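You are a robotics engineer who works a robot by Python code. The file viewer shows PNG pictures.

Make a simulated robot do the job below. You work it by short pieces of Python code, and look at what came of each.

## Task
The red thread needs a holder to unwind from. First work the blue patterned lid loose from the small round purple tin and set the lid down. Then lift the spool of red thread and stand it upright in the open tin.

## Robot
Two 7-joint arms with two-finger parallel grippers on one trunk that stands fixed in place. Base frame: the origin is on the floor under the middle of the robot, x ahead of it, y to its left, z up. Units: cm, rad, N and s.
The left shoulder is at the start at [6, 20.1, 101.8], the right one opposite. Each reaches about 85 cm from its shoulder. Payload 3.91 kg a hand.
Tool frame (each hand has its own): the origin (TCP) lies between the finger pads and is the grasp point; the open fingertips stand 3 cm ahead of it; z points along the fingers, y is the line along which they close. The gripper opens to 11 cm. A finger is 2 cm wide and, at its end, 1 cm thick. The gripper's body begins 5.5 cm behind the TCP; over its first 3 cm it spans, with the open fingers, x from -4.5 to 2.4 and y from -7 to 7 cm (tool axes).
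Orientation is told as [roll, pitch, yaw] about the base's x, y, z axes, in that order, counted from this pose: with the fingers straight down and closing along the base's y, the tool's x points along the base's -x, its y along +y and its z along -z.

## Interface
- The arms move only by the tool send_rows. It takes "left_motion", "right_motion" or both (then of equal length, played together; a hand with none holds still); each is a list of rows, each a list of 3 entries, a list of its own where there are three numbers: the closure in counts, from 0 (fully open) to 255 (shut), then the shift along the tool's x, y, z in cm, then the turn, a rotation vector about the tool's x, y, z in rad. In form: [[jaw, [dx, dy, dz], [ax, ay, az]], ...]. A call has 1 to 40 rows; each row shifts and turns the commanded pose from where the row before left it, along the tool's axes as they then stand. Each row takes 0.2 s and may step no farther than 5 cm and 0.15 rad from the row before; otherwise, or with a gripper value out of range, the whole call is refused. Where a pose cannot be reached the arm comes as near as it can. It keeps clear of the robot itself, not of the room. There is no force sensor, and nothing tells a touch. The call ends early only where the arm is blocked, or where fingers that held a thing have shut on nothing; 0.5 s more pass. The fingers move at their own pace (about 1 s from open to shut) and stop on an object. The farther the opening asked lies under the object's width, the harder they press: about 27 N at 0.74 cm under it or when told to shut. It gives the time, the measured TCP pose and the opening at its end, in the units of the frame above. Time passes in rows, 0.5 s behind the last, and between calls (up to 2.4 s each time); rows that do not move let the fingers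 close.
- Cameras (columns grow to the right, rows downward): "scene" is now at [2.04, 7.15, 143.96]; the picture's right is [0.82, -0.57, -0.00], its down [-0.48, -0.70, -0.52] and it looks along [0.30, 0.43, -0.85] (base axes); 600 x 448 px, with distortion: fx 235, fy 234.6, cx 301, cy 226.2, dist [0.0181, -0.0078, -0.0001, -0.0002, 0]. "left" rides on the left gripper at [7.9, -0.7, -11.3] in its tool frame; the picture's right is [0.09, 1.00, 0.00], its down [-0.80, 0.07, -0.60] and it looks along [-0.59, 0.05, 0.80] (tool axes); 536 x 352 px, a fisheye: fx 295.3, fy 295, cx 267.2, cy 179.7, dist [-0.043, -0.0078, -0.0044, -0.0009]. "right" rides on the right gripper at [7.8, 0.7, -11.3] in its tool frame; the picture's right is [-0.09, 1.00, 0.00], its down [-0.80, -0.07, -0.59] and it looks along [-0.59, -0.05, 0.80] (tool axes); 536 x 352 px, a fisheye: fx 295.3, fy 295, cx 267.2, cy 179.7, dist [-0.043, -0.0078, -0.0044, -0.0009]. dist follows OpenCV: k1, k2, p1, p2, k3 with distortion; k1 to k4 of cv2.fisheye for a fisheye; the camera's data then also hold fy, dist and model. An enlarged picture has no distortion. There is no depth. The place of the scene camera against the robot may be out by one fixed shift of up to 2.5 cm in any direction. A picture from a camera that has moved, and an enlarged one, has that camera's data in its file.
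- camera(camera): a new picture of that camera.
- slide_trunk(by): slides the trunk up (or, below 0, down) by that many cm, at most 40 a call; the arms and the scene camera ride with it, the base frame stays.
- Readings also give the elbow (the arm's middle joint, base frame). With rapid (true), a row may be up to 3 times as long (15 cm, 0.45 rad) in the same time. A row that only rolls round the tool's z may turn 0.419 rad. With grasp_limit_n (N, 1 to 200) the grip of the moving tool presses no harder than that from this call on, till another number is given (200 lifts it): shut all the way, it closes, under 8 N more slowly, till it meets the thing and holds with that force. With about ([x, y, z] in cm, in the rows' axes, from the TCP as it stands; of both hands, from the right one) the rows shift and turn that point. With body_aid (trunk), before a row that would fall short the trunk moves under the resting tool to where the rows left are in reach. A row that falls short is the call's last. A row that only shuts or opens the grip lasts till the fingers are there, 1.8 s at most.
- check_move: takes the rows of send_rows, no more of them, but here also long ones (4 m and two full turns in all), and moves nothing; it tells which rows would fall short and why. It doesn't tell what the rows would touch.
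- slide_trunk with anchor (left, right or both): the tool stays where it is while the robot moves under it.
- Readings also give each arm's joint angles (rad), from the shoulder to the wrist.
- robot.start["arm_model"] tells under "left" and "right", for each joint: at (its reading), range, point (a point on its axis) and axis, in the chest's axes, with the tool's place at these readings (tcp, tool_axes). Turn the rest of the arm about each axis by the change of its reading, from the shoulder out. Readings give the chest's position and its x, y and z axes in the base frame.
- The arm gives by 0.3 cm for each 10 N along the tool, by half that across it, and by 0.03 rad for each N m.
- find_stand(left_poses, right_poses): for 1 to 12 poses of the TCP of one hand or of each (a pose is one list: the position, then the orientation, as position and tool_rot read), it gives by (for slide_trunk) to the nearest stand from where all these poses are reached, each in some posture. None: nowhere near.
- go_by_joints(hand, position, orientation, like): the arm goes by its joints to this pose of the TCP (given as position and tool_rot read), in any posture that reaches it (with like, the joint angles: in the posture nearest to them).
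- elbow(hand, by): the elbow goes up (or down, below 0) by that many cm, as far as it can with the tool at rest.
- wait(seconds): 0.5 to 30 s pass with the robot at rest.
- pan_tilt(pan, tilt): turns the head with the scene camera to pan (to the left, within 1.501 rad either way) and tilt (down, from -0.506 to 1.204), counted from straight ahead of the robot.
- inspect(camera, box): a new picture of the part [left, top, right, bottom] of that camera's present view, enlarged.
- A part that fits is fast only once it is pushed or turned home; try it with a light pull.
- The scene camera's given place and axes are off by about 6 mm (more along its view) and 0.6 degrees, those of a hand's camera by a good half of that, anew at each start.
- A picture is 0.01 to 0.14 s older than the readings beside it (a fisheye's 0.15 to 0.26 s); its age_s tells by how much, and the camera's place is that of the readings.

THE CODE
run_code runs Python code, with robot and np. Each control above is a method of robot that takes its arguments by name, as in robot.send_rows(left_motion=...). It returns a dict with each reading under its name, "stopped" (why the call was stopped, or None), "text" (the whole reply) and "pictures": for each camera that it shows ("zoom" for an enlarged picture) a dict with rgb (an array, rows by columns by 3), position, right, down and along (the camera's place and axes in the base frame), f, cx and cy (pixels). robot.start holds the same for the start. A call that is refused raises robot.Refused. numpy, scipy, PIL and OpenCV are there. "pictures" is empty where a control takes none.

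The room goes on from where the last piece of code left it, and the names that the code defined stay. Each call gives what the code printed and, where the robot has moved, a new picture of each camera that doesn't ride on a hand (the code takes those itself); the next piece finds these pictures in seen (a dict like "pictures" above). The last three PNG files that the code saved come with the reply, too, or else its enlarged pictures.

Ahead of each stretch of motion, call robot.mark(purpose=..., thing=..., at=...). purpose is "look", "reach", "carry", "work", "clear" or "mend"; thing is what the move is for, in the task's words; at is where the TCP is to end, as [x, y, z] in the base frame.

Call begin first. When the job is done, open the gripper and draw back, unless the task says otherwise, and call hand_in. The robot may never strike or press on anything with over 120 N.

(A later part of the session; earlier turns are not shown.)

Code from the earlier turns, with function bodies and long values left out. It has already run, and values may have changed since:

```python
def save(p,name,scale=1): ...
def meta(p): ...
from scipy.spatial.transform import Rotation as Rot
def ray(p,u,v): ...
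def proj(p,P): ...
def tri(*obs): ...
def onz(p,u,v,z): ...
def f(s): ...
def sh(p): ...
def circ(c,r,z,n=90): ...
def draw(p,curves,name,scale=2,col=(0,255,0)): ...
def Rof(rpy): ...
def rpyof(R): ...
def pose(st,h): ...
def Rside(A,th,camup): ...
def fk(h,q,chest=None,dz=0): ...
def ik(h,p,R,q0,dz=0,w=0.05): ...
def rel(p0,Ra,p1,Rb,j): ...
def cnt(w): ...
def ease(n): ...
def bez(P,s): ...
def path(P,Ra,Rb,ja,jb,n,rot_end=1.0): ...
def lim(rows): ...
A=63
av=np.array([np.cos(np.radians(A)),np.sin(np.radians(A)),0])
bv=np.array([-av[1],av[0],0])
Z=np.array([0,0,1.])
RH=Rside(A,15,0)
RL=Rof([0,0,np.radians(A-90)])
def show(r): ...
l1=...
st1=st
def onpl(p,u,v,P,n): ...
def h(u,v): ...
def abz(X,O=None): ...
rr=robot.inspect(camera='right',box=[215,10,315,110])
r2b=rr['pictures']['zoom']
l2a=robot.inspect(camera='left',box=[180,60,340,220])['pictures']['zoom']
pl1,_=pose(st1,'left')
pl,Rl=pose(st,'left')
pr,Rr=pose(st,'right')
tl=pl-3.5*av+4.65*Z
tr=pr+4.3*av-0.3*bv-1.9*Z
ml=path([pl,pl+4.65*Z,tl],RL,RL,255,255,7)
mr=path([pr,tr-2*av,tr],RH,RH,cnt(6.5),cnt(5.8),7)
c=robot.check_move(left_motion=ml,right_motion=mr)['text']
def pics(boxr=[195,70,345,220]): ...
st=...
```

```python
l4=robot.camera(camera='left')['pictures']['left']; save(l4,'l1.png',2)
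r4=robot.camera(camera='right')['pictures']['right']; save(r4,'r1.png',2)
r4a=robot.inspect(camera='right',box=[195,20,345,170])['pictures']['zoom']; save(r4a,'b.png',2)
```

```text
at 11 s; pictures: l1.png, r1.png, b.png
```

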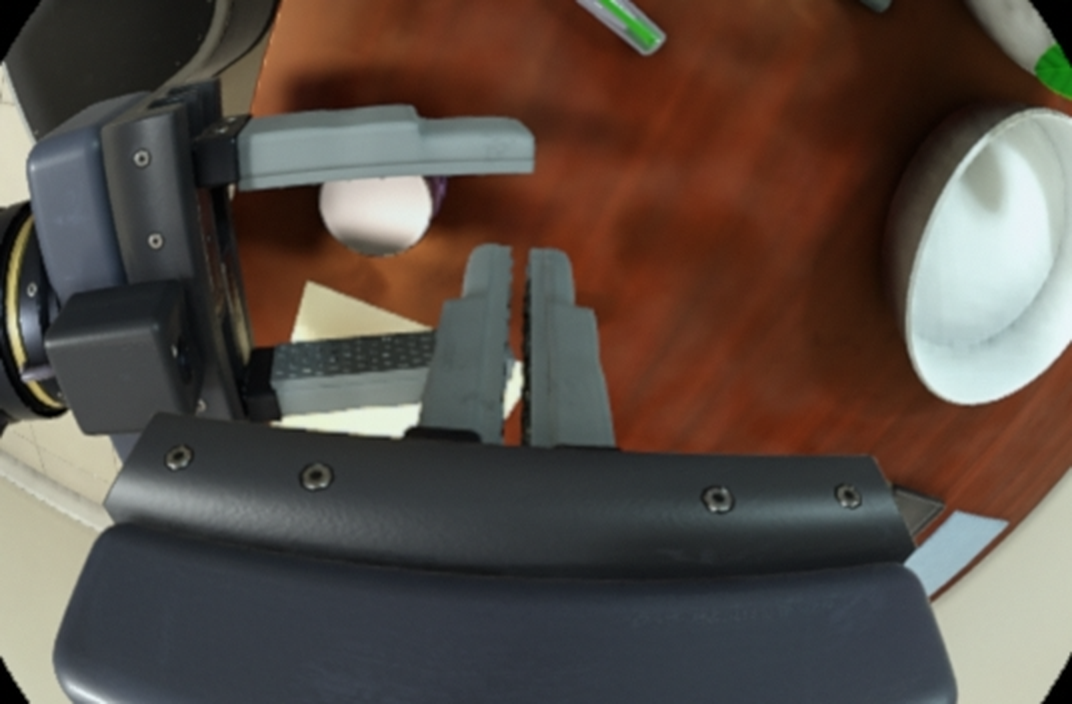

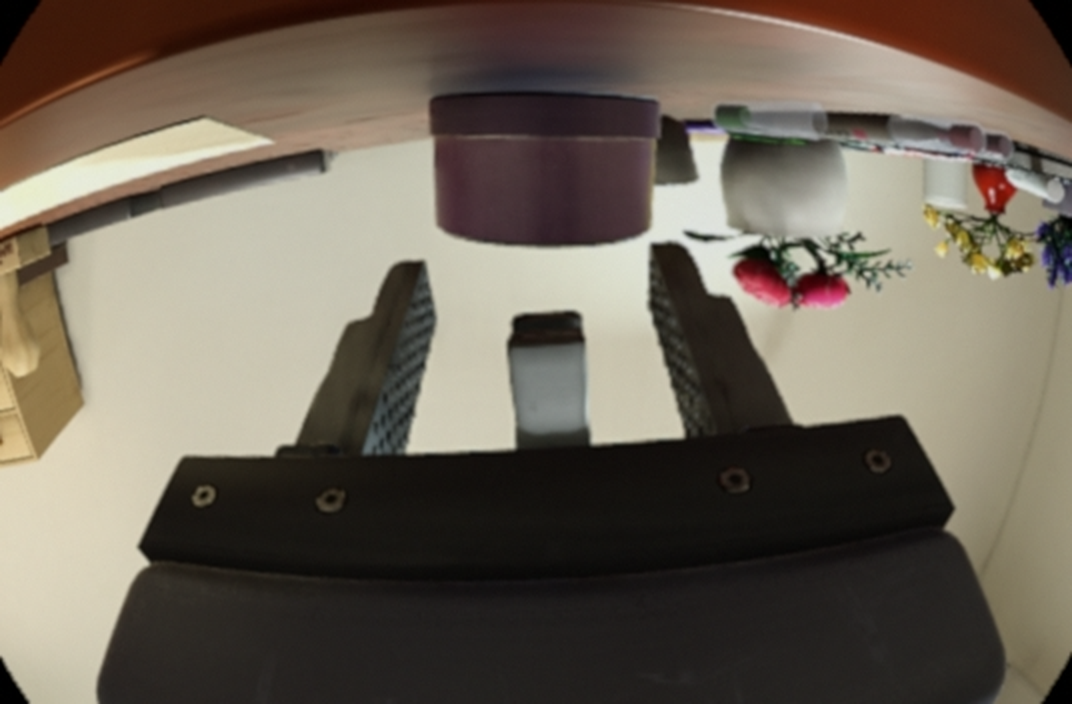

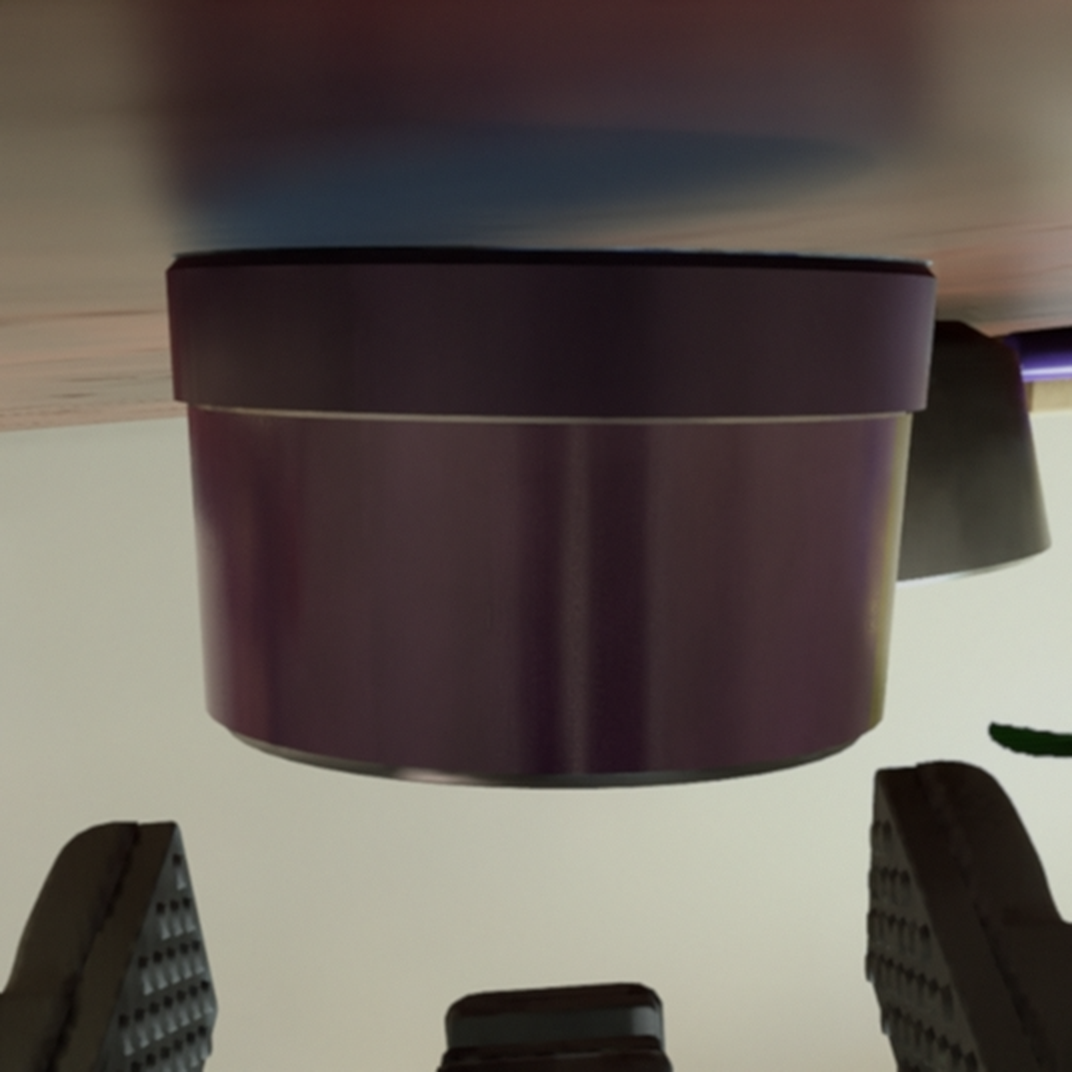

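```python
robot.mark(purpose='mend',thing='purple tin',at=st['left_position'])
st=robot.wait(seconds=1.0); show(st)
l4=robot.camera(camera='left')['pictures']['left']; save(l4,'l1.png',2)
r4=robot.camera(camera='right')['pictures']['right']; save(r4,'r1.png',2)
r4a=robot.inspect(camera='right',box=[195,10,345,160])['pictures']['zoom']; save(r4a,'b.png',2)
```

```text
None
time_s: 12.2
left_position: [42.17, 52.24, 84.27]
left_tool_rot: [0.001, -0.001, -0.469]
left_opening: 0.0
left_joint angles: [0.593, 0.422, -0.035, 1.391, -0.297, 1.133, -0.993]
left_elbow: [17.74, 38.32, 118.17]
right_position: [40.99, 49.78, 80.7]
right_tool_rot: [-0.001, -1.313, 1.096]
right_opening: 5.8
right_joint angles: [-1.374, 1.66, -0.712, 0.904, -0.239, -0.344, 0.845]
right_elbow: [12.76, 11.89, 100.31]
trunk travel left (down, up): [-36.2, 22.8]
chest position: [0.14, 0.14, 91.8]
chest axes: [[1.0, 0.0, -0.0015], [0.0, 1.0, -0.0024], [0.0015, 0.0024, 1.0]]
head pan, tilt: [0.965, 1.018]
at 12 s; pictures: scene, l1.png, r1.png, b.png
```

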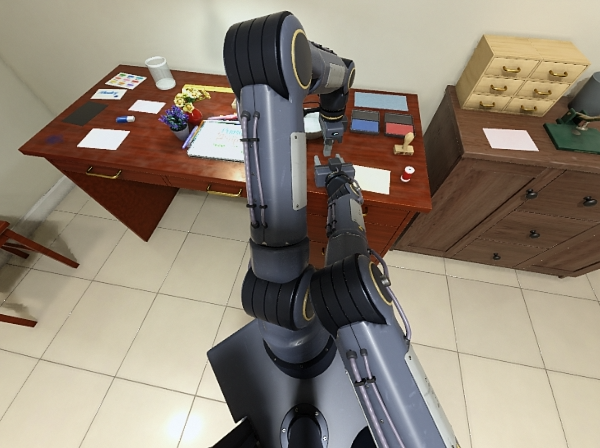

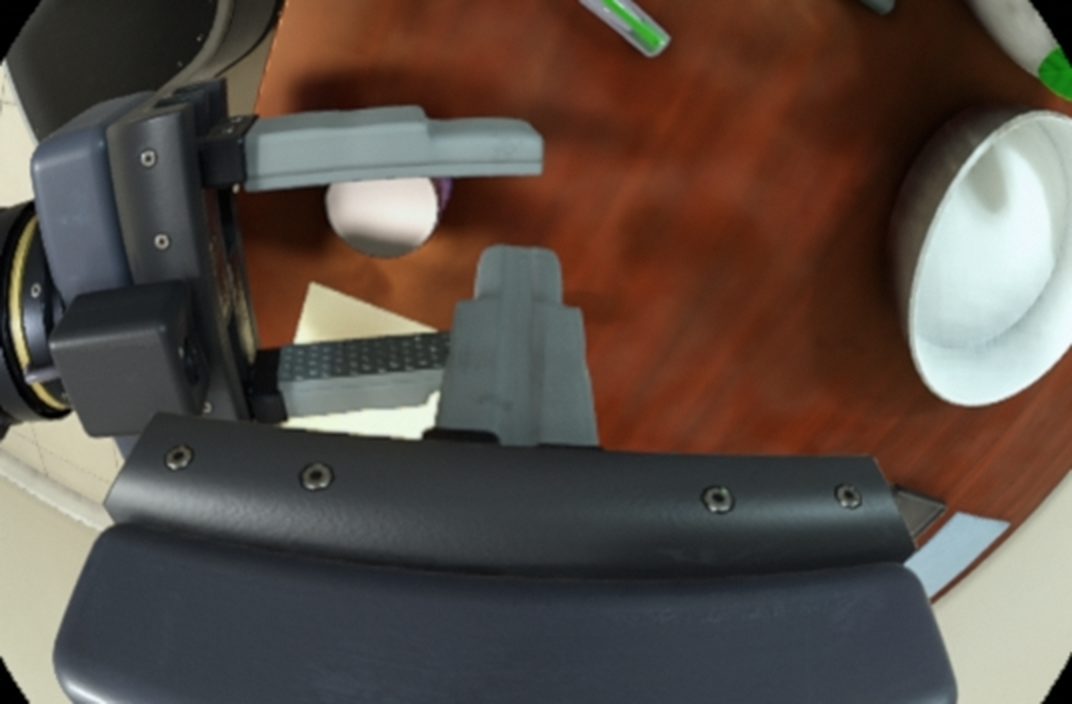

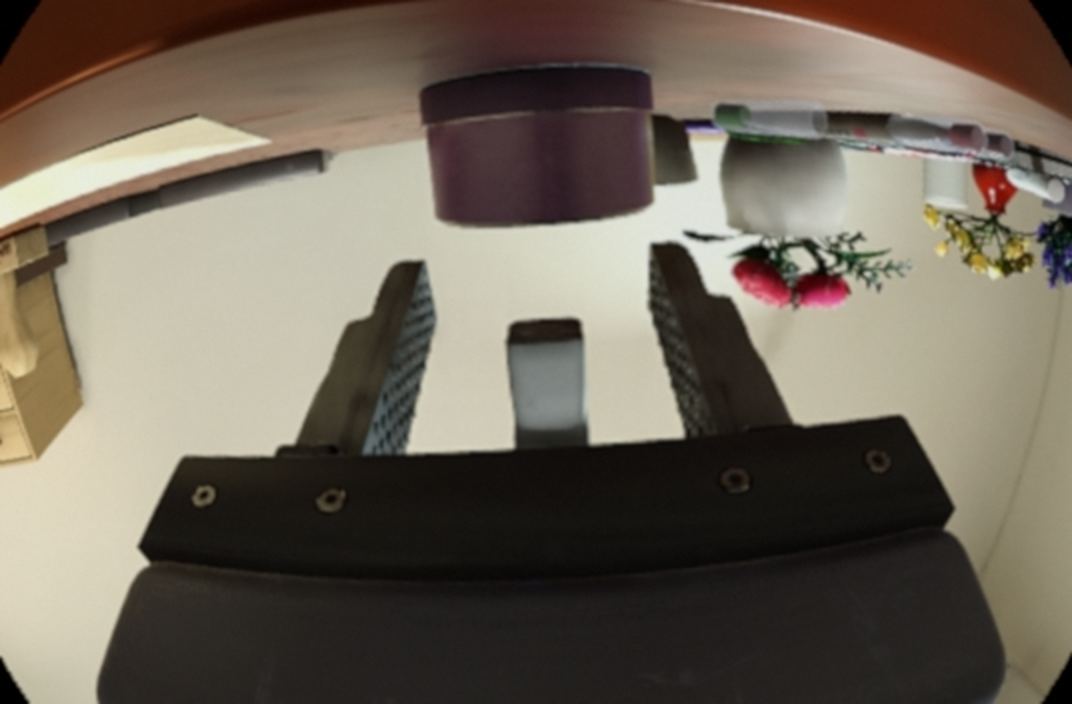

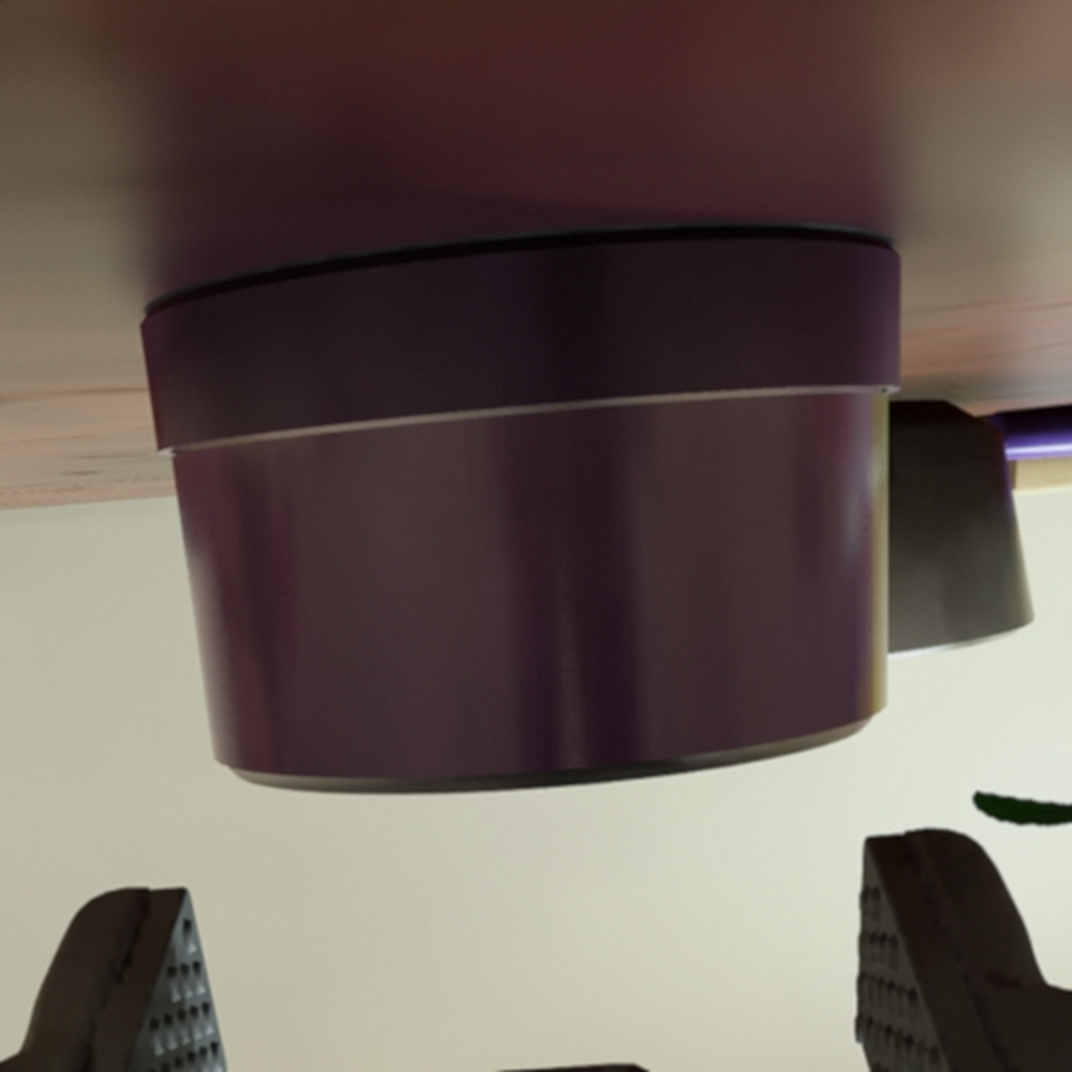

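```python
pl,Rl=pose(st,'left'); pr,Rr=pose(st,'right')
def cyl_from_sil(p,uvL,uvR,rad):
    o,d1=ray(p,*uvL); _,d2=ray(p,*uvR)
    a1=np.arctan2(d1[1],d1[0]);a2=np.arctan2(d2[1],d2[0]); D=rad/np.sin(abs(a2-a1)/2); am=(a1+a2)/2
    t=np.sqrt(D*D-rad*rad)
    return o[:2]+D*np.array([np.cos(am),np.sin(am)]),[round(o[2]+t*d[2]/np.hypot(d[0],d[1]),2) for d in (d1,d2)]
for nm,a,b,rad in [('lidtop',(141,323),(899,255),2.1),('skirt',(157,449),(899,386),2.1),('body',(173,455),(888,394),2.03),('bottom',(215,757),(885,707),2.03)]:
    c,zz=cyl_from_sil(r4a,h(*a),h(*b),rad); print(nm,c.round(2),abz(np.r_[c,0],pr),zz)
for uv in [(187,889),(866,839)]:
    X=onpl(r4a,*h(*uv),pr+3*Rr[:,2],Rr[:,2]); print('rtip',(Rr.T@(X-pr)).round(2),abz(X,pr))
l4a=robot.inspect(camera='left',box=[110,20,290,200])['pictures']['zoom']; save(l4a,'c.png',2)
print('left cam: tin',abz(onz(l4,*h(382,204),77.4),pr),'tip',abz(onz(l4,*h(541,173),80.85),pr))
for uv in [(285,10),(258,110)]: print('edge',abz(onz(l4,*h(*uv),75),pr))
print('card',onz(l4,*h(314,283),75),onz(l1,*h(264,275),75),'green',onz(l4,*h(655,52),75.5),onz(l1,*h(581,44),75.5))
l4b=robot.inspect(camera='left',box=[0,30,150,230])['pictures']['zoom']; save(l4b,'a.png',2)
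```

```text
lidtop [39.62 48.33] [-1.91  0.56  0.  ] [np.float64(74.98), np.float64(75.02)]
skirt [39.62 48.3 ] [-1.95  0.55  0.  ] [np.float64(75.62), np.float64(75.66)]
body [39.61 48.31] [-1.94  0.56  0.  ] [np.float64(75.66), np.float64(75.69)]
bottom [39.65 48.33] [-1.9   0.54  0.  ] [np.float64(77.32), np.float64(77.38)]
rtip [ 0.9 -2.9  3. ] [ 2.66 -2.91 79.07]
rtip [0.83 3.21 3.  ] [ 2.7   3.2  79.13]
left cam: tin [-2.34  0.65 77.4 ] tip [ 2.73  3.21 80.85]
edge [-6.7   7.45 75.  ]
edge [-7.9   3.57 75.  ]
card [41.77529261 42.57214229 75.        ] [41.61939177 42.42694036 75.        ] green [38.17720623 58.29619497 75.5       ] [38.20816041 58.18873751 75.5       ]
at 12 s; pictures: c.png, a.png
```

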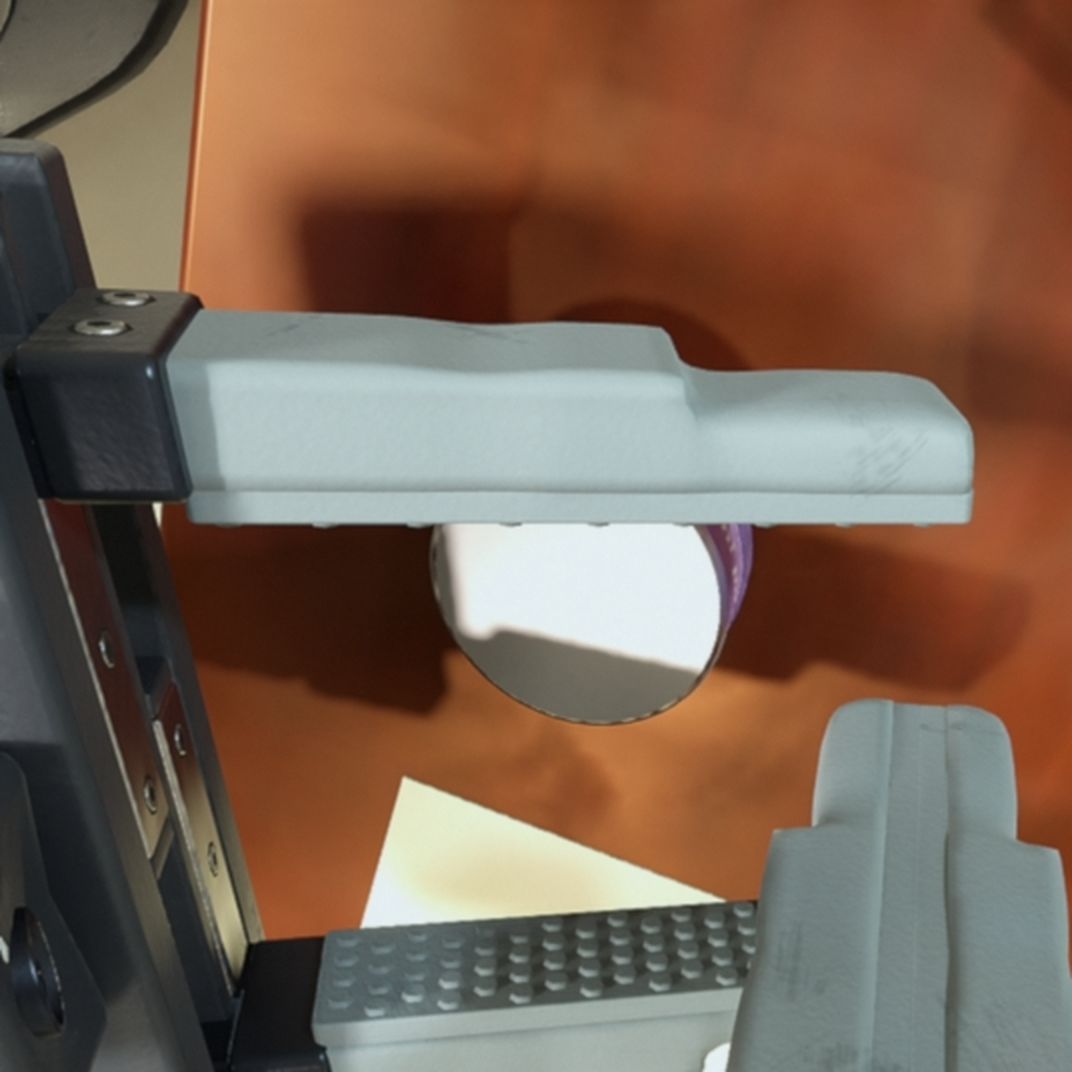

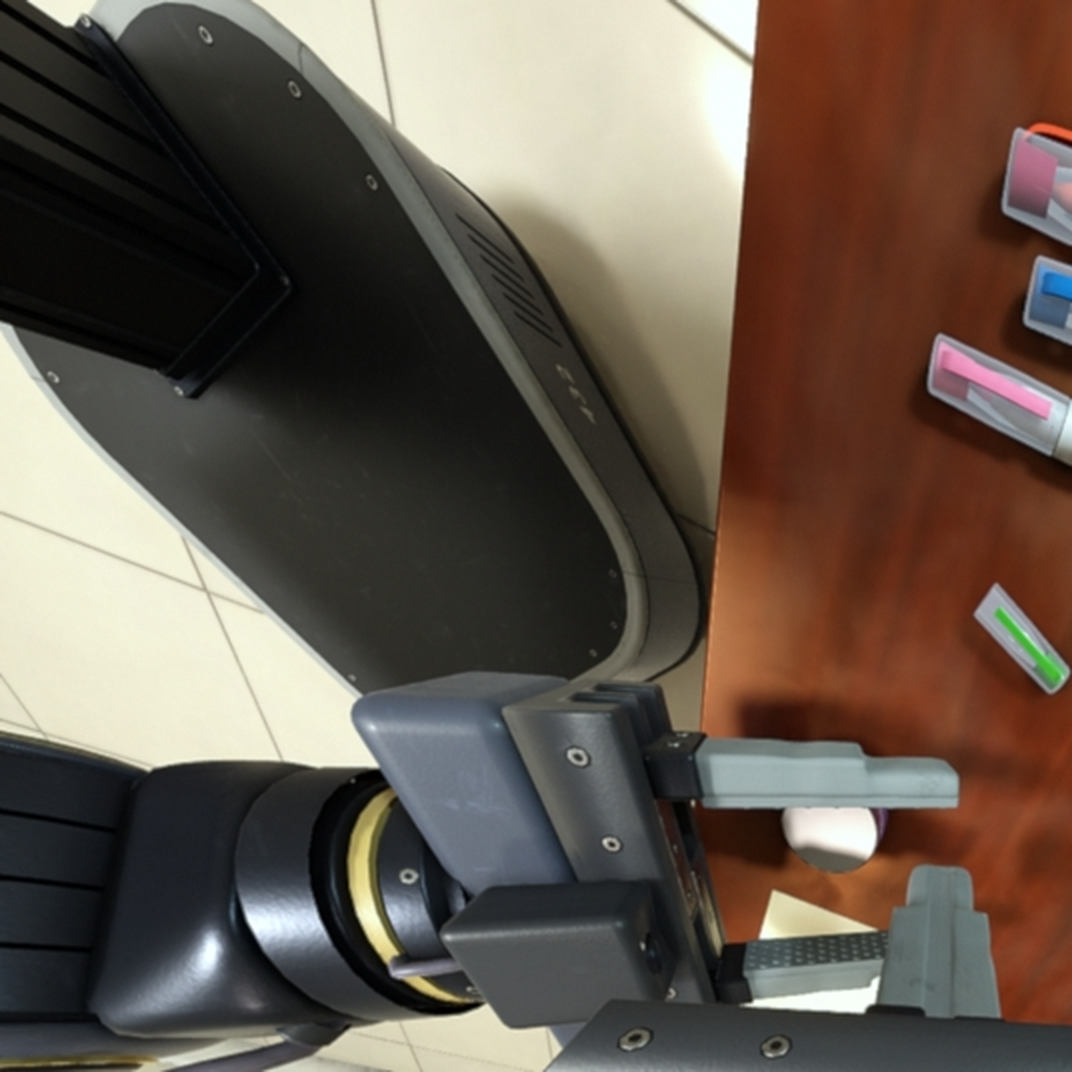

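```python
TU=pr-1.93*av+0.42*bv; TU[2]=0
RG=Rside(A,8,0)
pG=TU+1.3*av+76.87*Z-3*RG[:,2]
mr=path([pr,pG+2*Z,pG],Rr,RG,cnt(5.8),cnt(5.8),7)
print(pG,robot.check_move(right_motion=mr)['text'])
def fnpath(fp,fR,fj,n):
    rows=[];p,R=fp(0),fR(0)
    for k in range(1,n+1):
        t=k/n; p2,R2=fp(t),fR(t); rows.append(rel(p,R,p2,R2,int(round(fj(t))))); p,R=p2,R2
    return rows
def sm(t,a=0,b=1):
    u=np.clip((t-a)/(b-a),0,1); return u*u*(3-2*u)
def trap(t,a=0,b=1,r=0.15):
    u=float(np.clip((t-a)/(b-a),0,1)); v=1/(1-r)
    return v*u*u/(2*r) if u<r else (1-v*(1-u)**2/(2*r) if u>1-r else v*(u-r/2))
for sgn in (1,-1):
  for fw,up in ((3,8),(4.5,8),(3,10)):
    pF=pG+fw*av+up*Z
    m2=fnpath(lambda t:pG+up*Z*sm(t,0,0.4)+fw*av*sm(t,0.2,1),lambda t:RG@Rot.from_rotvec([0,0,sgn*np.pi*trap(t,0.1,1)]).as_matrix(),lambda t:cnt(4),29)
    plh=TU+fw*av+(76.87+up+7)*Z
    m1=fnpath(lambda t:pl+(plh-pl)*sm(t,0,0.4),lambda t:RL,lambda t:cnt(5.5),29)
    hold=[[255,[0,0,0],[0,0,0]]]*7
    print(sgn,fw,up,lim(m2),robot.check_move(left_motion=hold+m1,right_motion=mr+m2)['text'])
```

```text
[38.98104636 46.76233597 77.2875193 ] every row is in reach
1 3 8 (np.float64(1.03), np.float64(0.142)) every row is in reach
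1 4.5 8 (np.float64(1.03), np.float64(0.142)) every row is in reach
1 3 10 (np.float64(1.29), np.float64(0.142)) every row is in reach
-1 3 8 (np.float64(1.03), np.float64(0.142)) every row is in reach
-1 4.5 8 (np.float64(1.03), np.float64(0.142)) every row is in reach
-1 3 10 (np.float64(1.29), np.float64(0.142)) every row is in reach
at 12 s; pictures: scene
```

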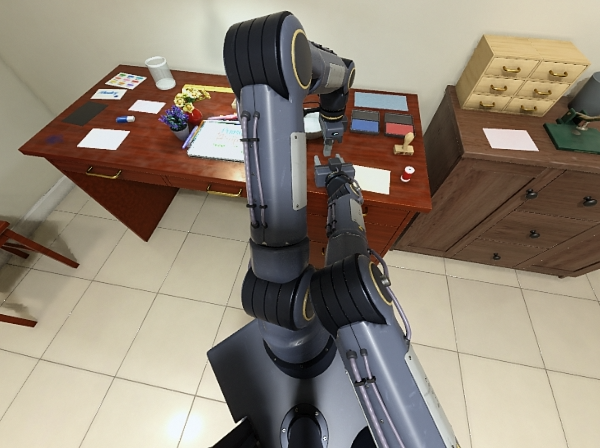

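```python
for sgn in (1,-1):
  for fw,up in ((3,8),(4.5,8),(3,10)):
    m2=fnpath(lambda t:pG+up*Z*sm(t,0,0.4)+fw*av*sm(t,0.2,1),lambda t:Rot.from_rotvec(av*sgn*np.pi*trap(t,0.1,1)).as_matrix()@RG,lambda t:cnt(4),29)
    plh=TU+fw*av+(76.87+up+7)*Z
    m1=fnpath(lambda t:pl+(plh-pl)*sm(t,0,0.4),lambda t:RL,lambda t:cnt(5.5),29)
    print(sgn,fw,up,lim(m2),robot.check_move(left_motion=hold+m1,right_motion=mr+m2)['text'])
robot.mark(purpose='mend',thing='purple tin',at=list(map(float,pG)))
st=robot.send_rows(right_motion=mr+[[cnt(5.8),[0,0,0],[0,0,0]]]); show(st)
r5,l5=pics([195,60,345,210])
l5=robot.inspect(camera='left',box=[110,20,290,200])['pictures']['zoom']; save(l5,'c.png',2)
```

```text
1 3 8 (np.float64(1.03), np.float64(0.142)) every row is in reach
1 4.5 8 (np.float64(1.03), np.float64(0.142)) every row is in reach
1 3 10 (np.float64(1.29), np.float64(0.142)) every row is in reach
-1 3 8 (np.float64(1.03), np.float64(0.142)) every row is in reach
-1 4.5 8 (np.float64(1.03), np.float64(0.142)) every row is in reach
-1 3 10 (np.float64(1.29), np.float64(0.142)) every row is in reach
None
time_s: 14.4
left_position: [42.16, 52.24, 84.27]
left_tool_rot: [0.001, -0.001, -0.469]
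left_opening: 0.0
left_joint angles: [0.593, 0.422, -0.035, 1.391, -0.297, 1.133, -0.993]
left_elbow: [17.74, 38.32, 118.17]
right_position: [38.83, 46.83, 77.26]
right_tool_rot: [0.018, -1.428, 1.078]
right_opening: 5.8
right_joint angles: [-1.37, 1.653, -0.557, 1.105, 0.087, -0.628, 0.414]
right_elbow: [12.6, 11.89, 100.52]
right joints allow a turn about the tool's z of: [4.712, 0.0]
trunk travel left (down, up): [-36.2, 22.8]
chest position: [0.14, 0.14, 91.82]
chest axes: [[1.0, 0.0, -0.0014], [0.0, 1.0, -0.0024], [0.0014, 0.0024, 1.0]]
head pan, tilt: [0.965, 1.018]
at 14 s; pictures: scene, b.png, c.png
```

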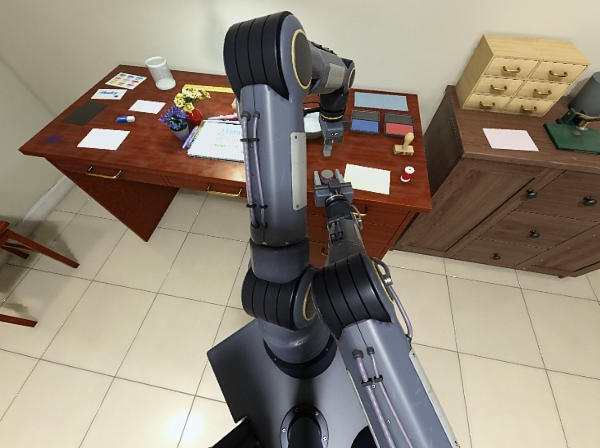

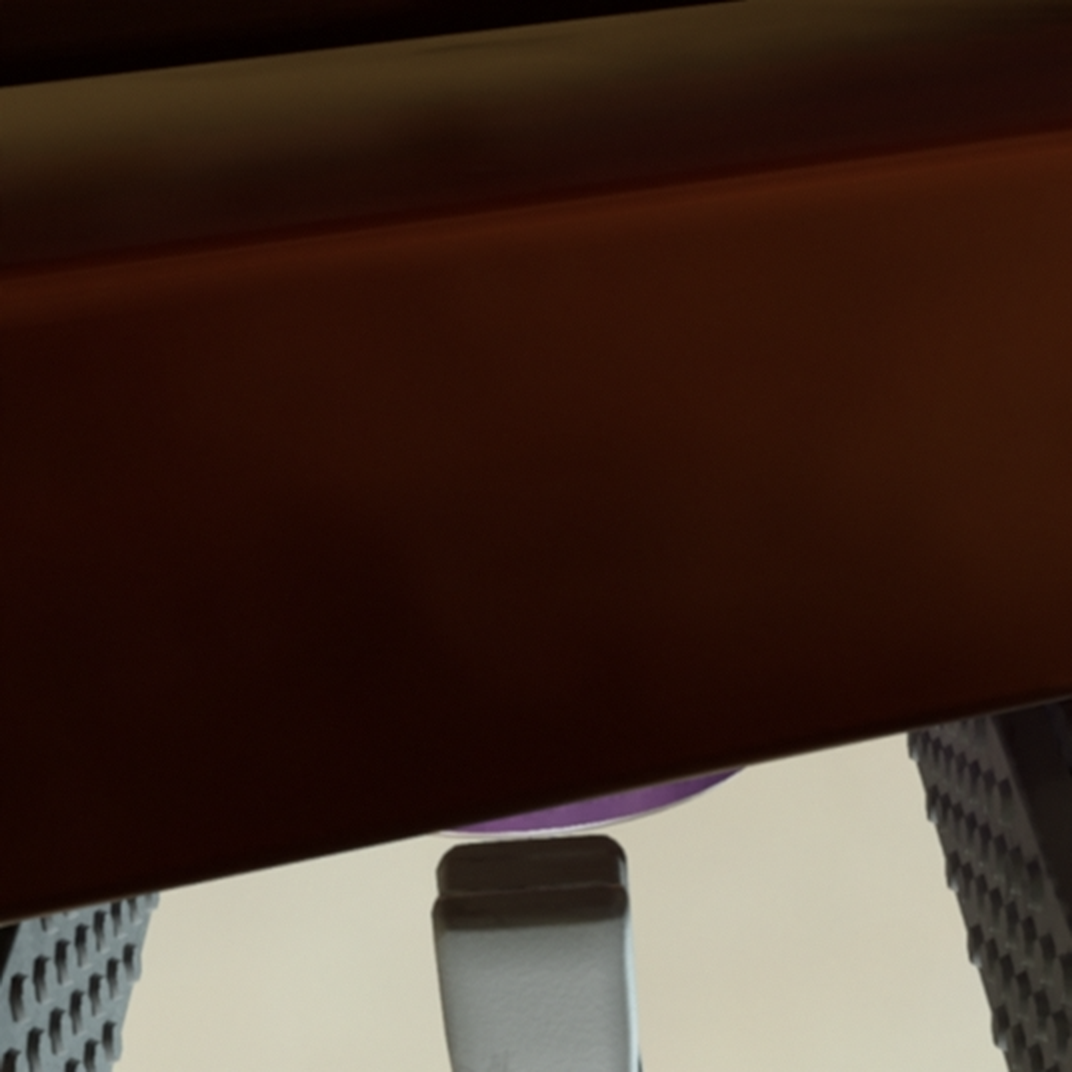

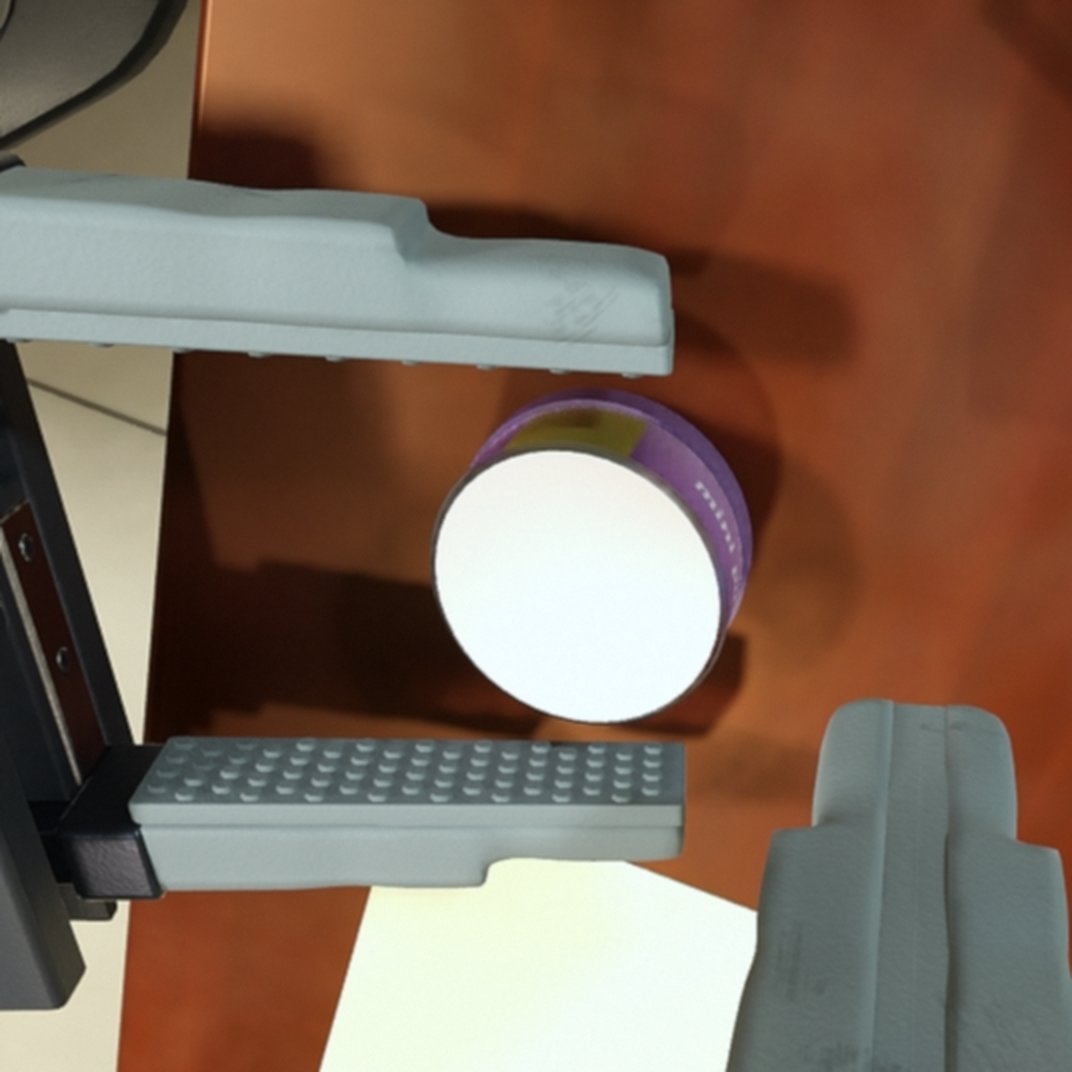

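```python
pr,Rr=pose(st,'right')
c1=onz(l5,*h(672,373),77.85);c2=onz(l5,*h(683,803),77.85);ct=onz(l5,*h(577,588),77.4)
print(abz(c1,pr),abz(c2,pr),abz(ct,pr),'lower corner',abz(onpl(l5,*h(684,744),c2,bv),pr))
off=float((ct-(c1+c2)/2)@bv); print(off)
if abs(off)<0.25:
    st=robot.send_rows(right_motion=[[255,[0,0,0],[0,0,0]]],grasp_limit_n=8); show(st)
    l5=robot.inspect(camera='left',box=[110,20,290,200])['pictures']['zoom']; save(l5,'c.png',2)
```

```text
[ 2.7   3.09 77.85] [ 2.67 -2.95 77.85] [1.23e+00 6.00e-02 7.74e+01] lower corner [ 2.39 -2.95 76.01]
-0.0114083913890437
None
time_s: 16.6
left_position: [42.17, 52.23, 84.27]
left_tool_rot: [0.001, -0.001, -0.469]
left_opening: 0.0
left_joint angles: [0.593, 0.422, -0.035, 1.391, -0.297, 1.133, -0.993]
left_elbow: [17.74, 38.32, 118.17]
right_position: [38.81, 46.86, 77.27]
right_tool_rot: [0.024, -1.428, 1.074]
right_opening: 3.86
right_joint angles: [-1.37, 1.653, -0.557, 1.103, 0.089, -0.63, 0.414]
right_elbow: [12.6, 11.89, 100.52]
right joints allow a turn about the tool's z of: [4.712, 0.0]
trunk travel left (down, up): [-36.2, 22.8]
chest position: [0.14, 0.13, 91.82]
chest axes: [[1.0, 0.0, -0.0014], [0.0, 1.0, -0.0023], [0.0014, 0.0023, 1.0]]
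head pan, tilt: [0.965, 1.018]
at 17 s; pictures: scene, c.png
```

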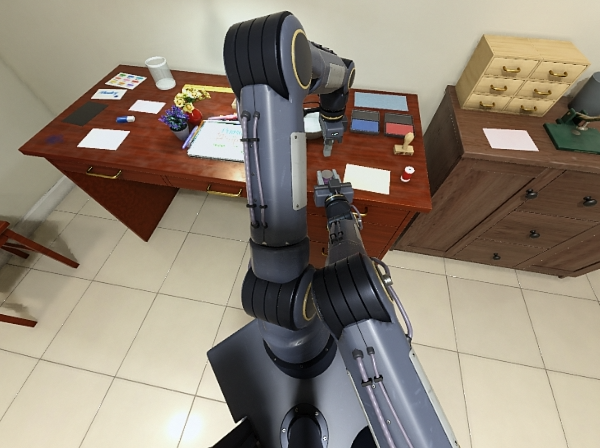

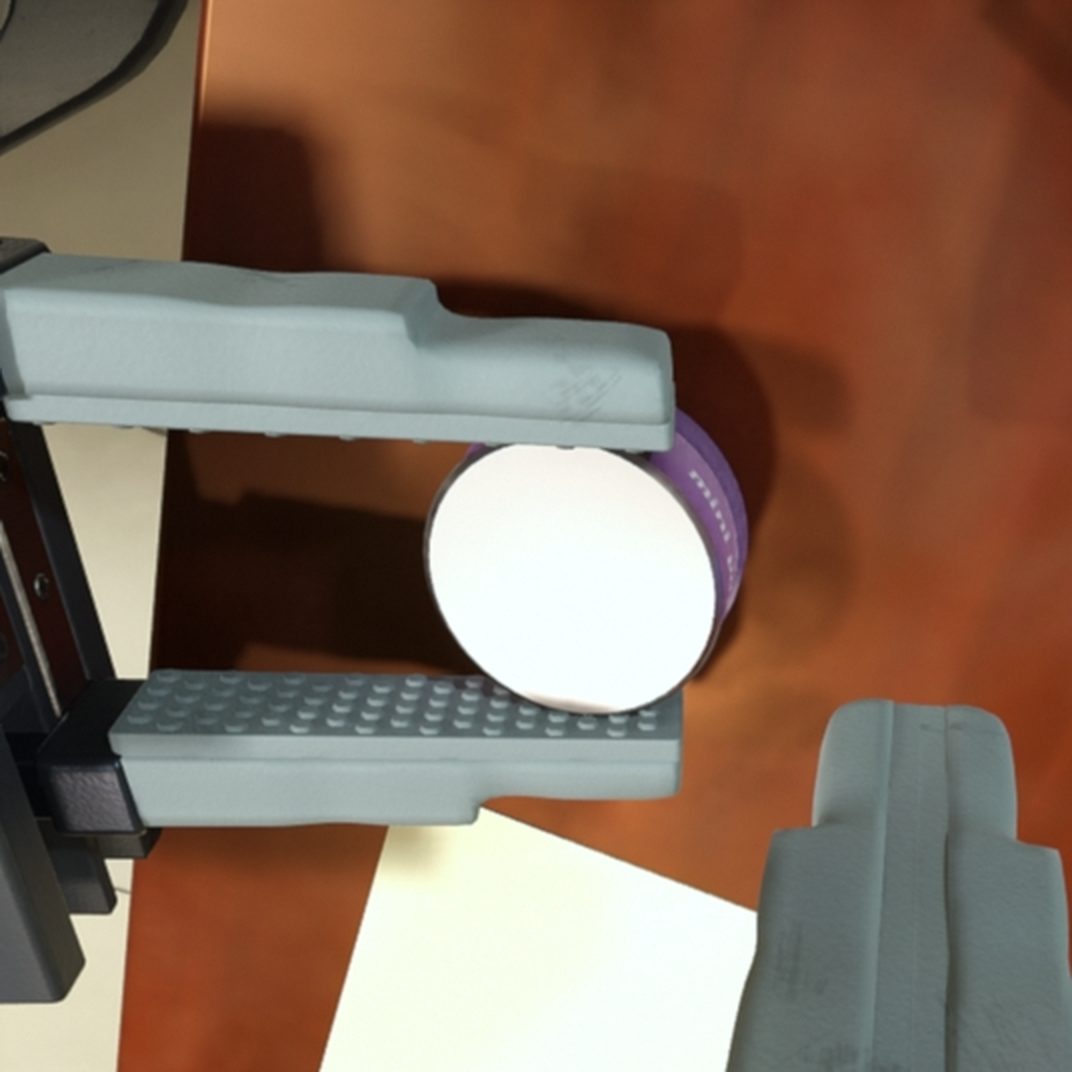

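```python
pr,Rr=pose(st,'right')
robot.mark(purpose='mend',thing='purple tin',at=list(map(float,pr+1.2*Z)))
st=robot.send_rows(right_motion=path([pr,pr+1.2*Z],RG,RG,255,255,4)); show(st)
l6=robot.inspect(camera='left',box=[110,20,290,200])['pictures']['zoom']; save(l6,'c.png',2)
r6=robot.inspect(camera='right',box=[195,80,345,230])['pictures']['zoom']; save(r6,'b.png',2)
```

```text
None
time_s: 17.7
left_position: [42.17, 52.23, 84.27]
left_tool_rot: [0.001, -0.001, -0.469]
left_opening: 0.0
left_joint angles: [0.593, 0.422, -0.035, 1.391, -0.297, 1.133, -0.993]
left_elbow: [17.74, 38.32, 118.17]
right_position: [38.85, 47.12, 78.41]
right_tool_rot: [0.025, -1.429, 1.076]
right_opening: 3.86
right_joint angles: [-1.372, 1.627, -0.553, 1.114, 0.072, -0.614, 0.417]
right_elbow: [12.64, 11.82, 101.52]
right joints allow a turn about the tool's z of: [4.712, 0.0]
trunk travel left (down, up): [-36.2, 22.8]
chest position: [0.14, 0.14, 91.82]
chest axes: [[1.0, 0.0, -0.0014], [0.0, 1.0, -0.0024], [0.0014, 0.0024, 1.0]]
head pan, tilt: [0.965, 1.018]
at 18 s; pictures: scene, c.png, b.png
```

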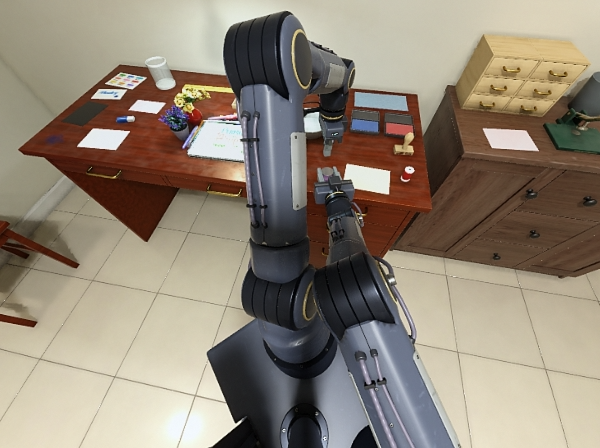

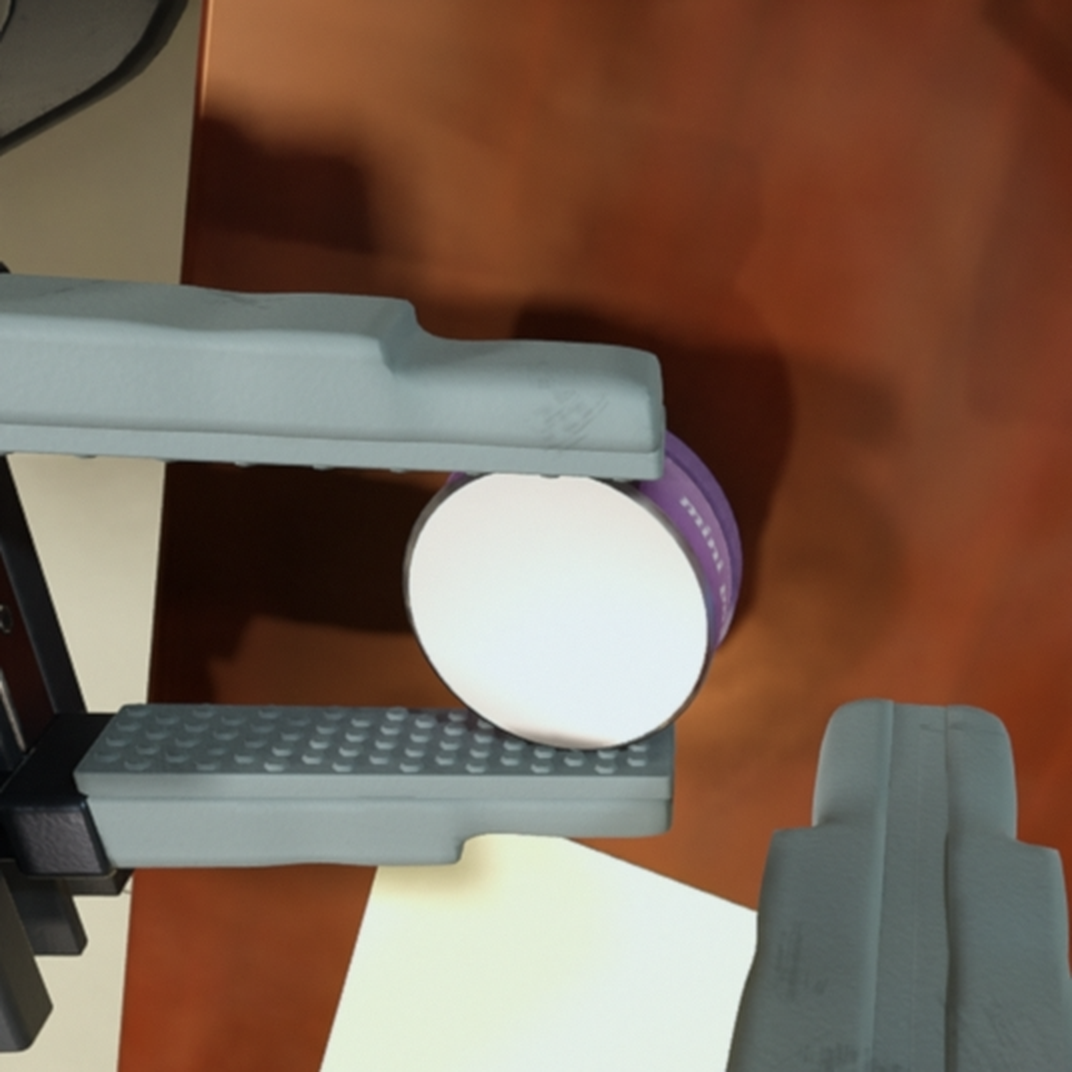

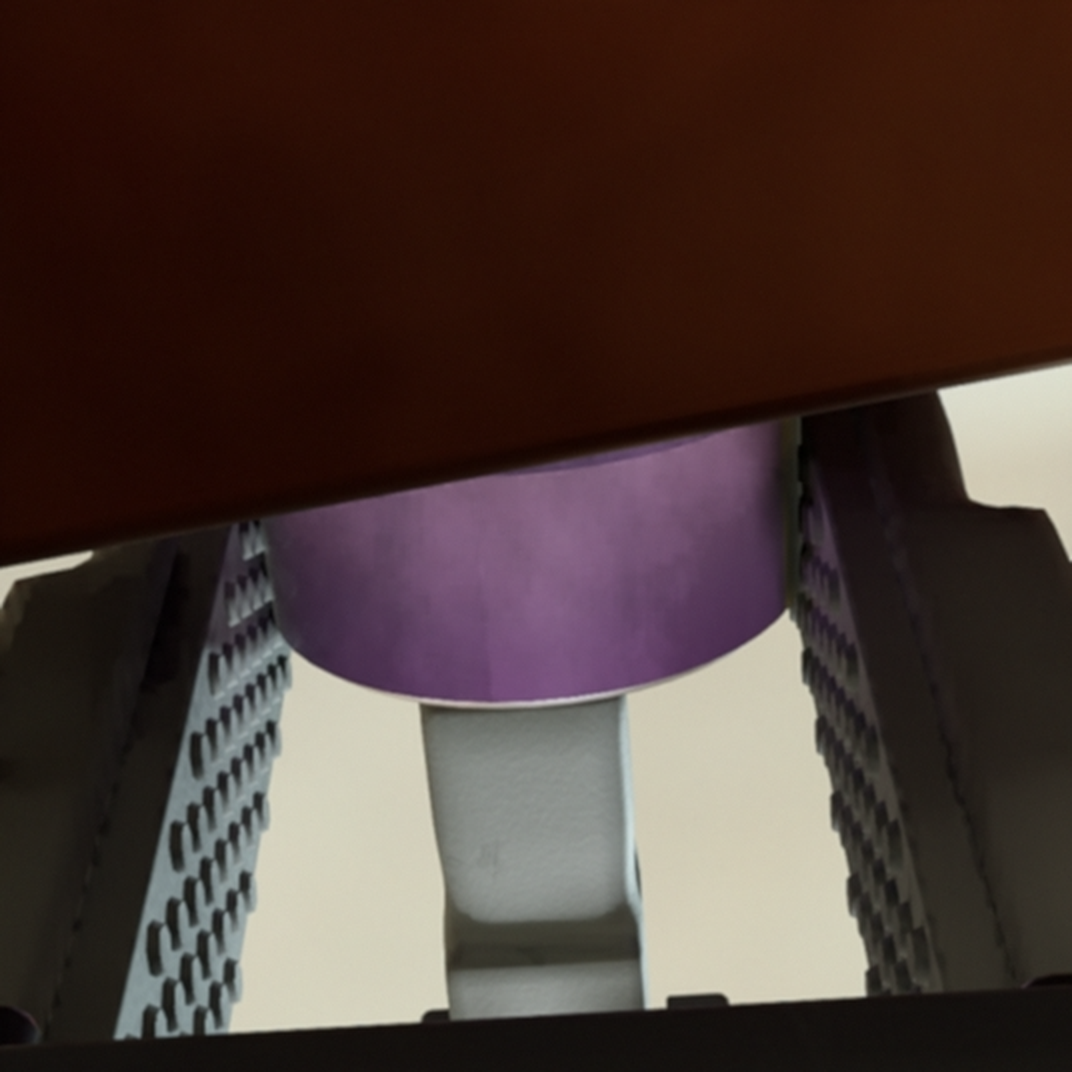

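```python
pr,Rr=pose(st,'right'); pl,Rl=pose(st,'left')
fw,up=3.0,6.6
pF=pr+fw*av+up*Z
RF=Rot.from_rotvec(av*np.pi).as_matrix()@RG
m2=fnpath(lambda t:pr+up*Z*sm(t,0,0.35)+fw*av*sm(t,0.3,1),lambda t:Rot.from_rotvec(av*np.pi*trap(t,0.08,1)).as_matrix()@RG,lambda t:255,28)
plh=pF+1.4*av+(2.32+3+2.2)*Z
m1=fnpath(lambda t:pl+(plh-pl)*np.array([sm(t,0.3,1),sm(t,0.3,1),sm(t,0,0.3)]),lambda t:RL,lambda t:255+(cnt(5.6)-255)*sm(t,0.3,0.8),28)
m1.append([cnt(5.6),[0,0,0],[0,0,0]]); m2.append([255,[0,0,0],[0,0,0]])
c=robot.check_move(left_motion=m1,right_motion=m2)['text']; print(c,lim(m2))
if c.startswith('every row'):
    robot.mark(purpose='mend',thing='purple tin, turned lid-up',at=list(map(float,pF)))
    st=robot.send_rows(left_motion=m1,right_motion=m2); show(st)
    r7,l7=pics([185,40,355,210])
```

```text
every row is in reach (np.float64(1.0), np.float64(0.143))
None
time_s: 23.7
left_position: [40.69, 51.12, 92.48]
left_tool_rot: [0.005, 0.001, -0.47]
left_opening: 5.63
left_joint angles: [0.539, 0.286, -0.023, 1.344, -0.3, 1.325, -0.984]
left_elbow: [14.19, 35.91, 120.42]
right_position: [40.31, 49.54, 85.07]
right_tool_rot: [3.138, 1.429, 1.097]
right_opening: 3.86
right_joint angles: [-0.693, 1.759, 0.831, 0.944, -0.429, -0.693, 2.377]
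right_elbow: [31.27, 2.15, 93.13]
left joints allow a turn about the tool's z of: [2.094, -4.189]
right joints allow a turn about the tool's z of: [1.222, -3.84]
trunk travel left (down, up): [-36.2, 22.8]
chest position: [0.17, 0.12, 91.83]
chest axes: [[1.0, 0.0, -0.0017], [0.0, 1.0, -0.0021], [0.0017, 0.0021, 1.0]]
head pan, tilt: [0.965, 1.018]
at 24 s; pictures: scene, b.png, c.png
```

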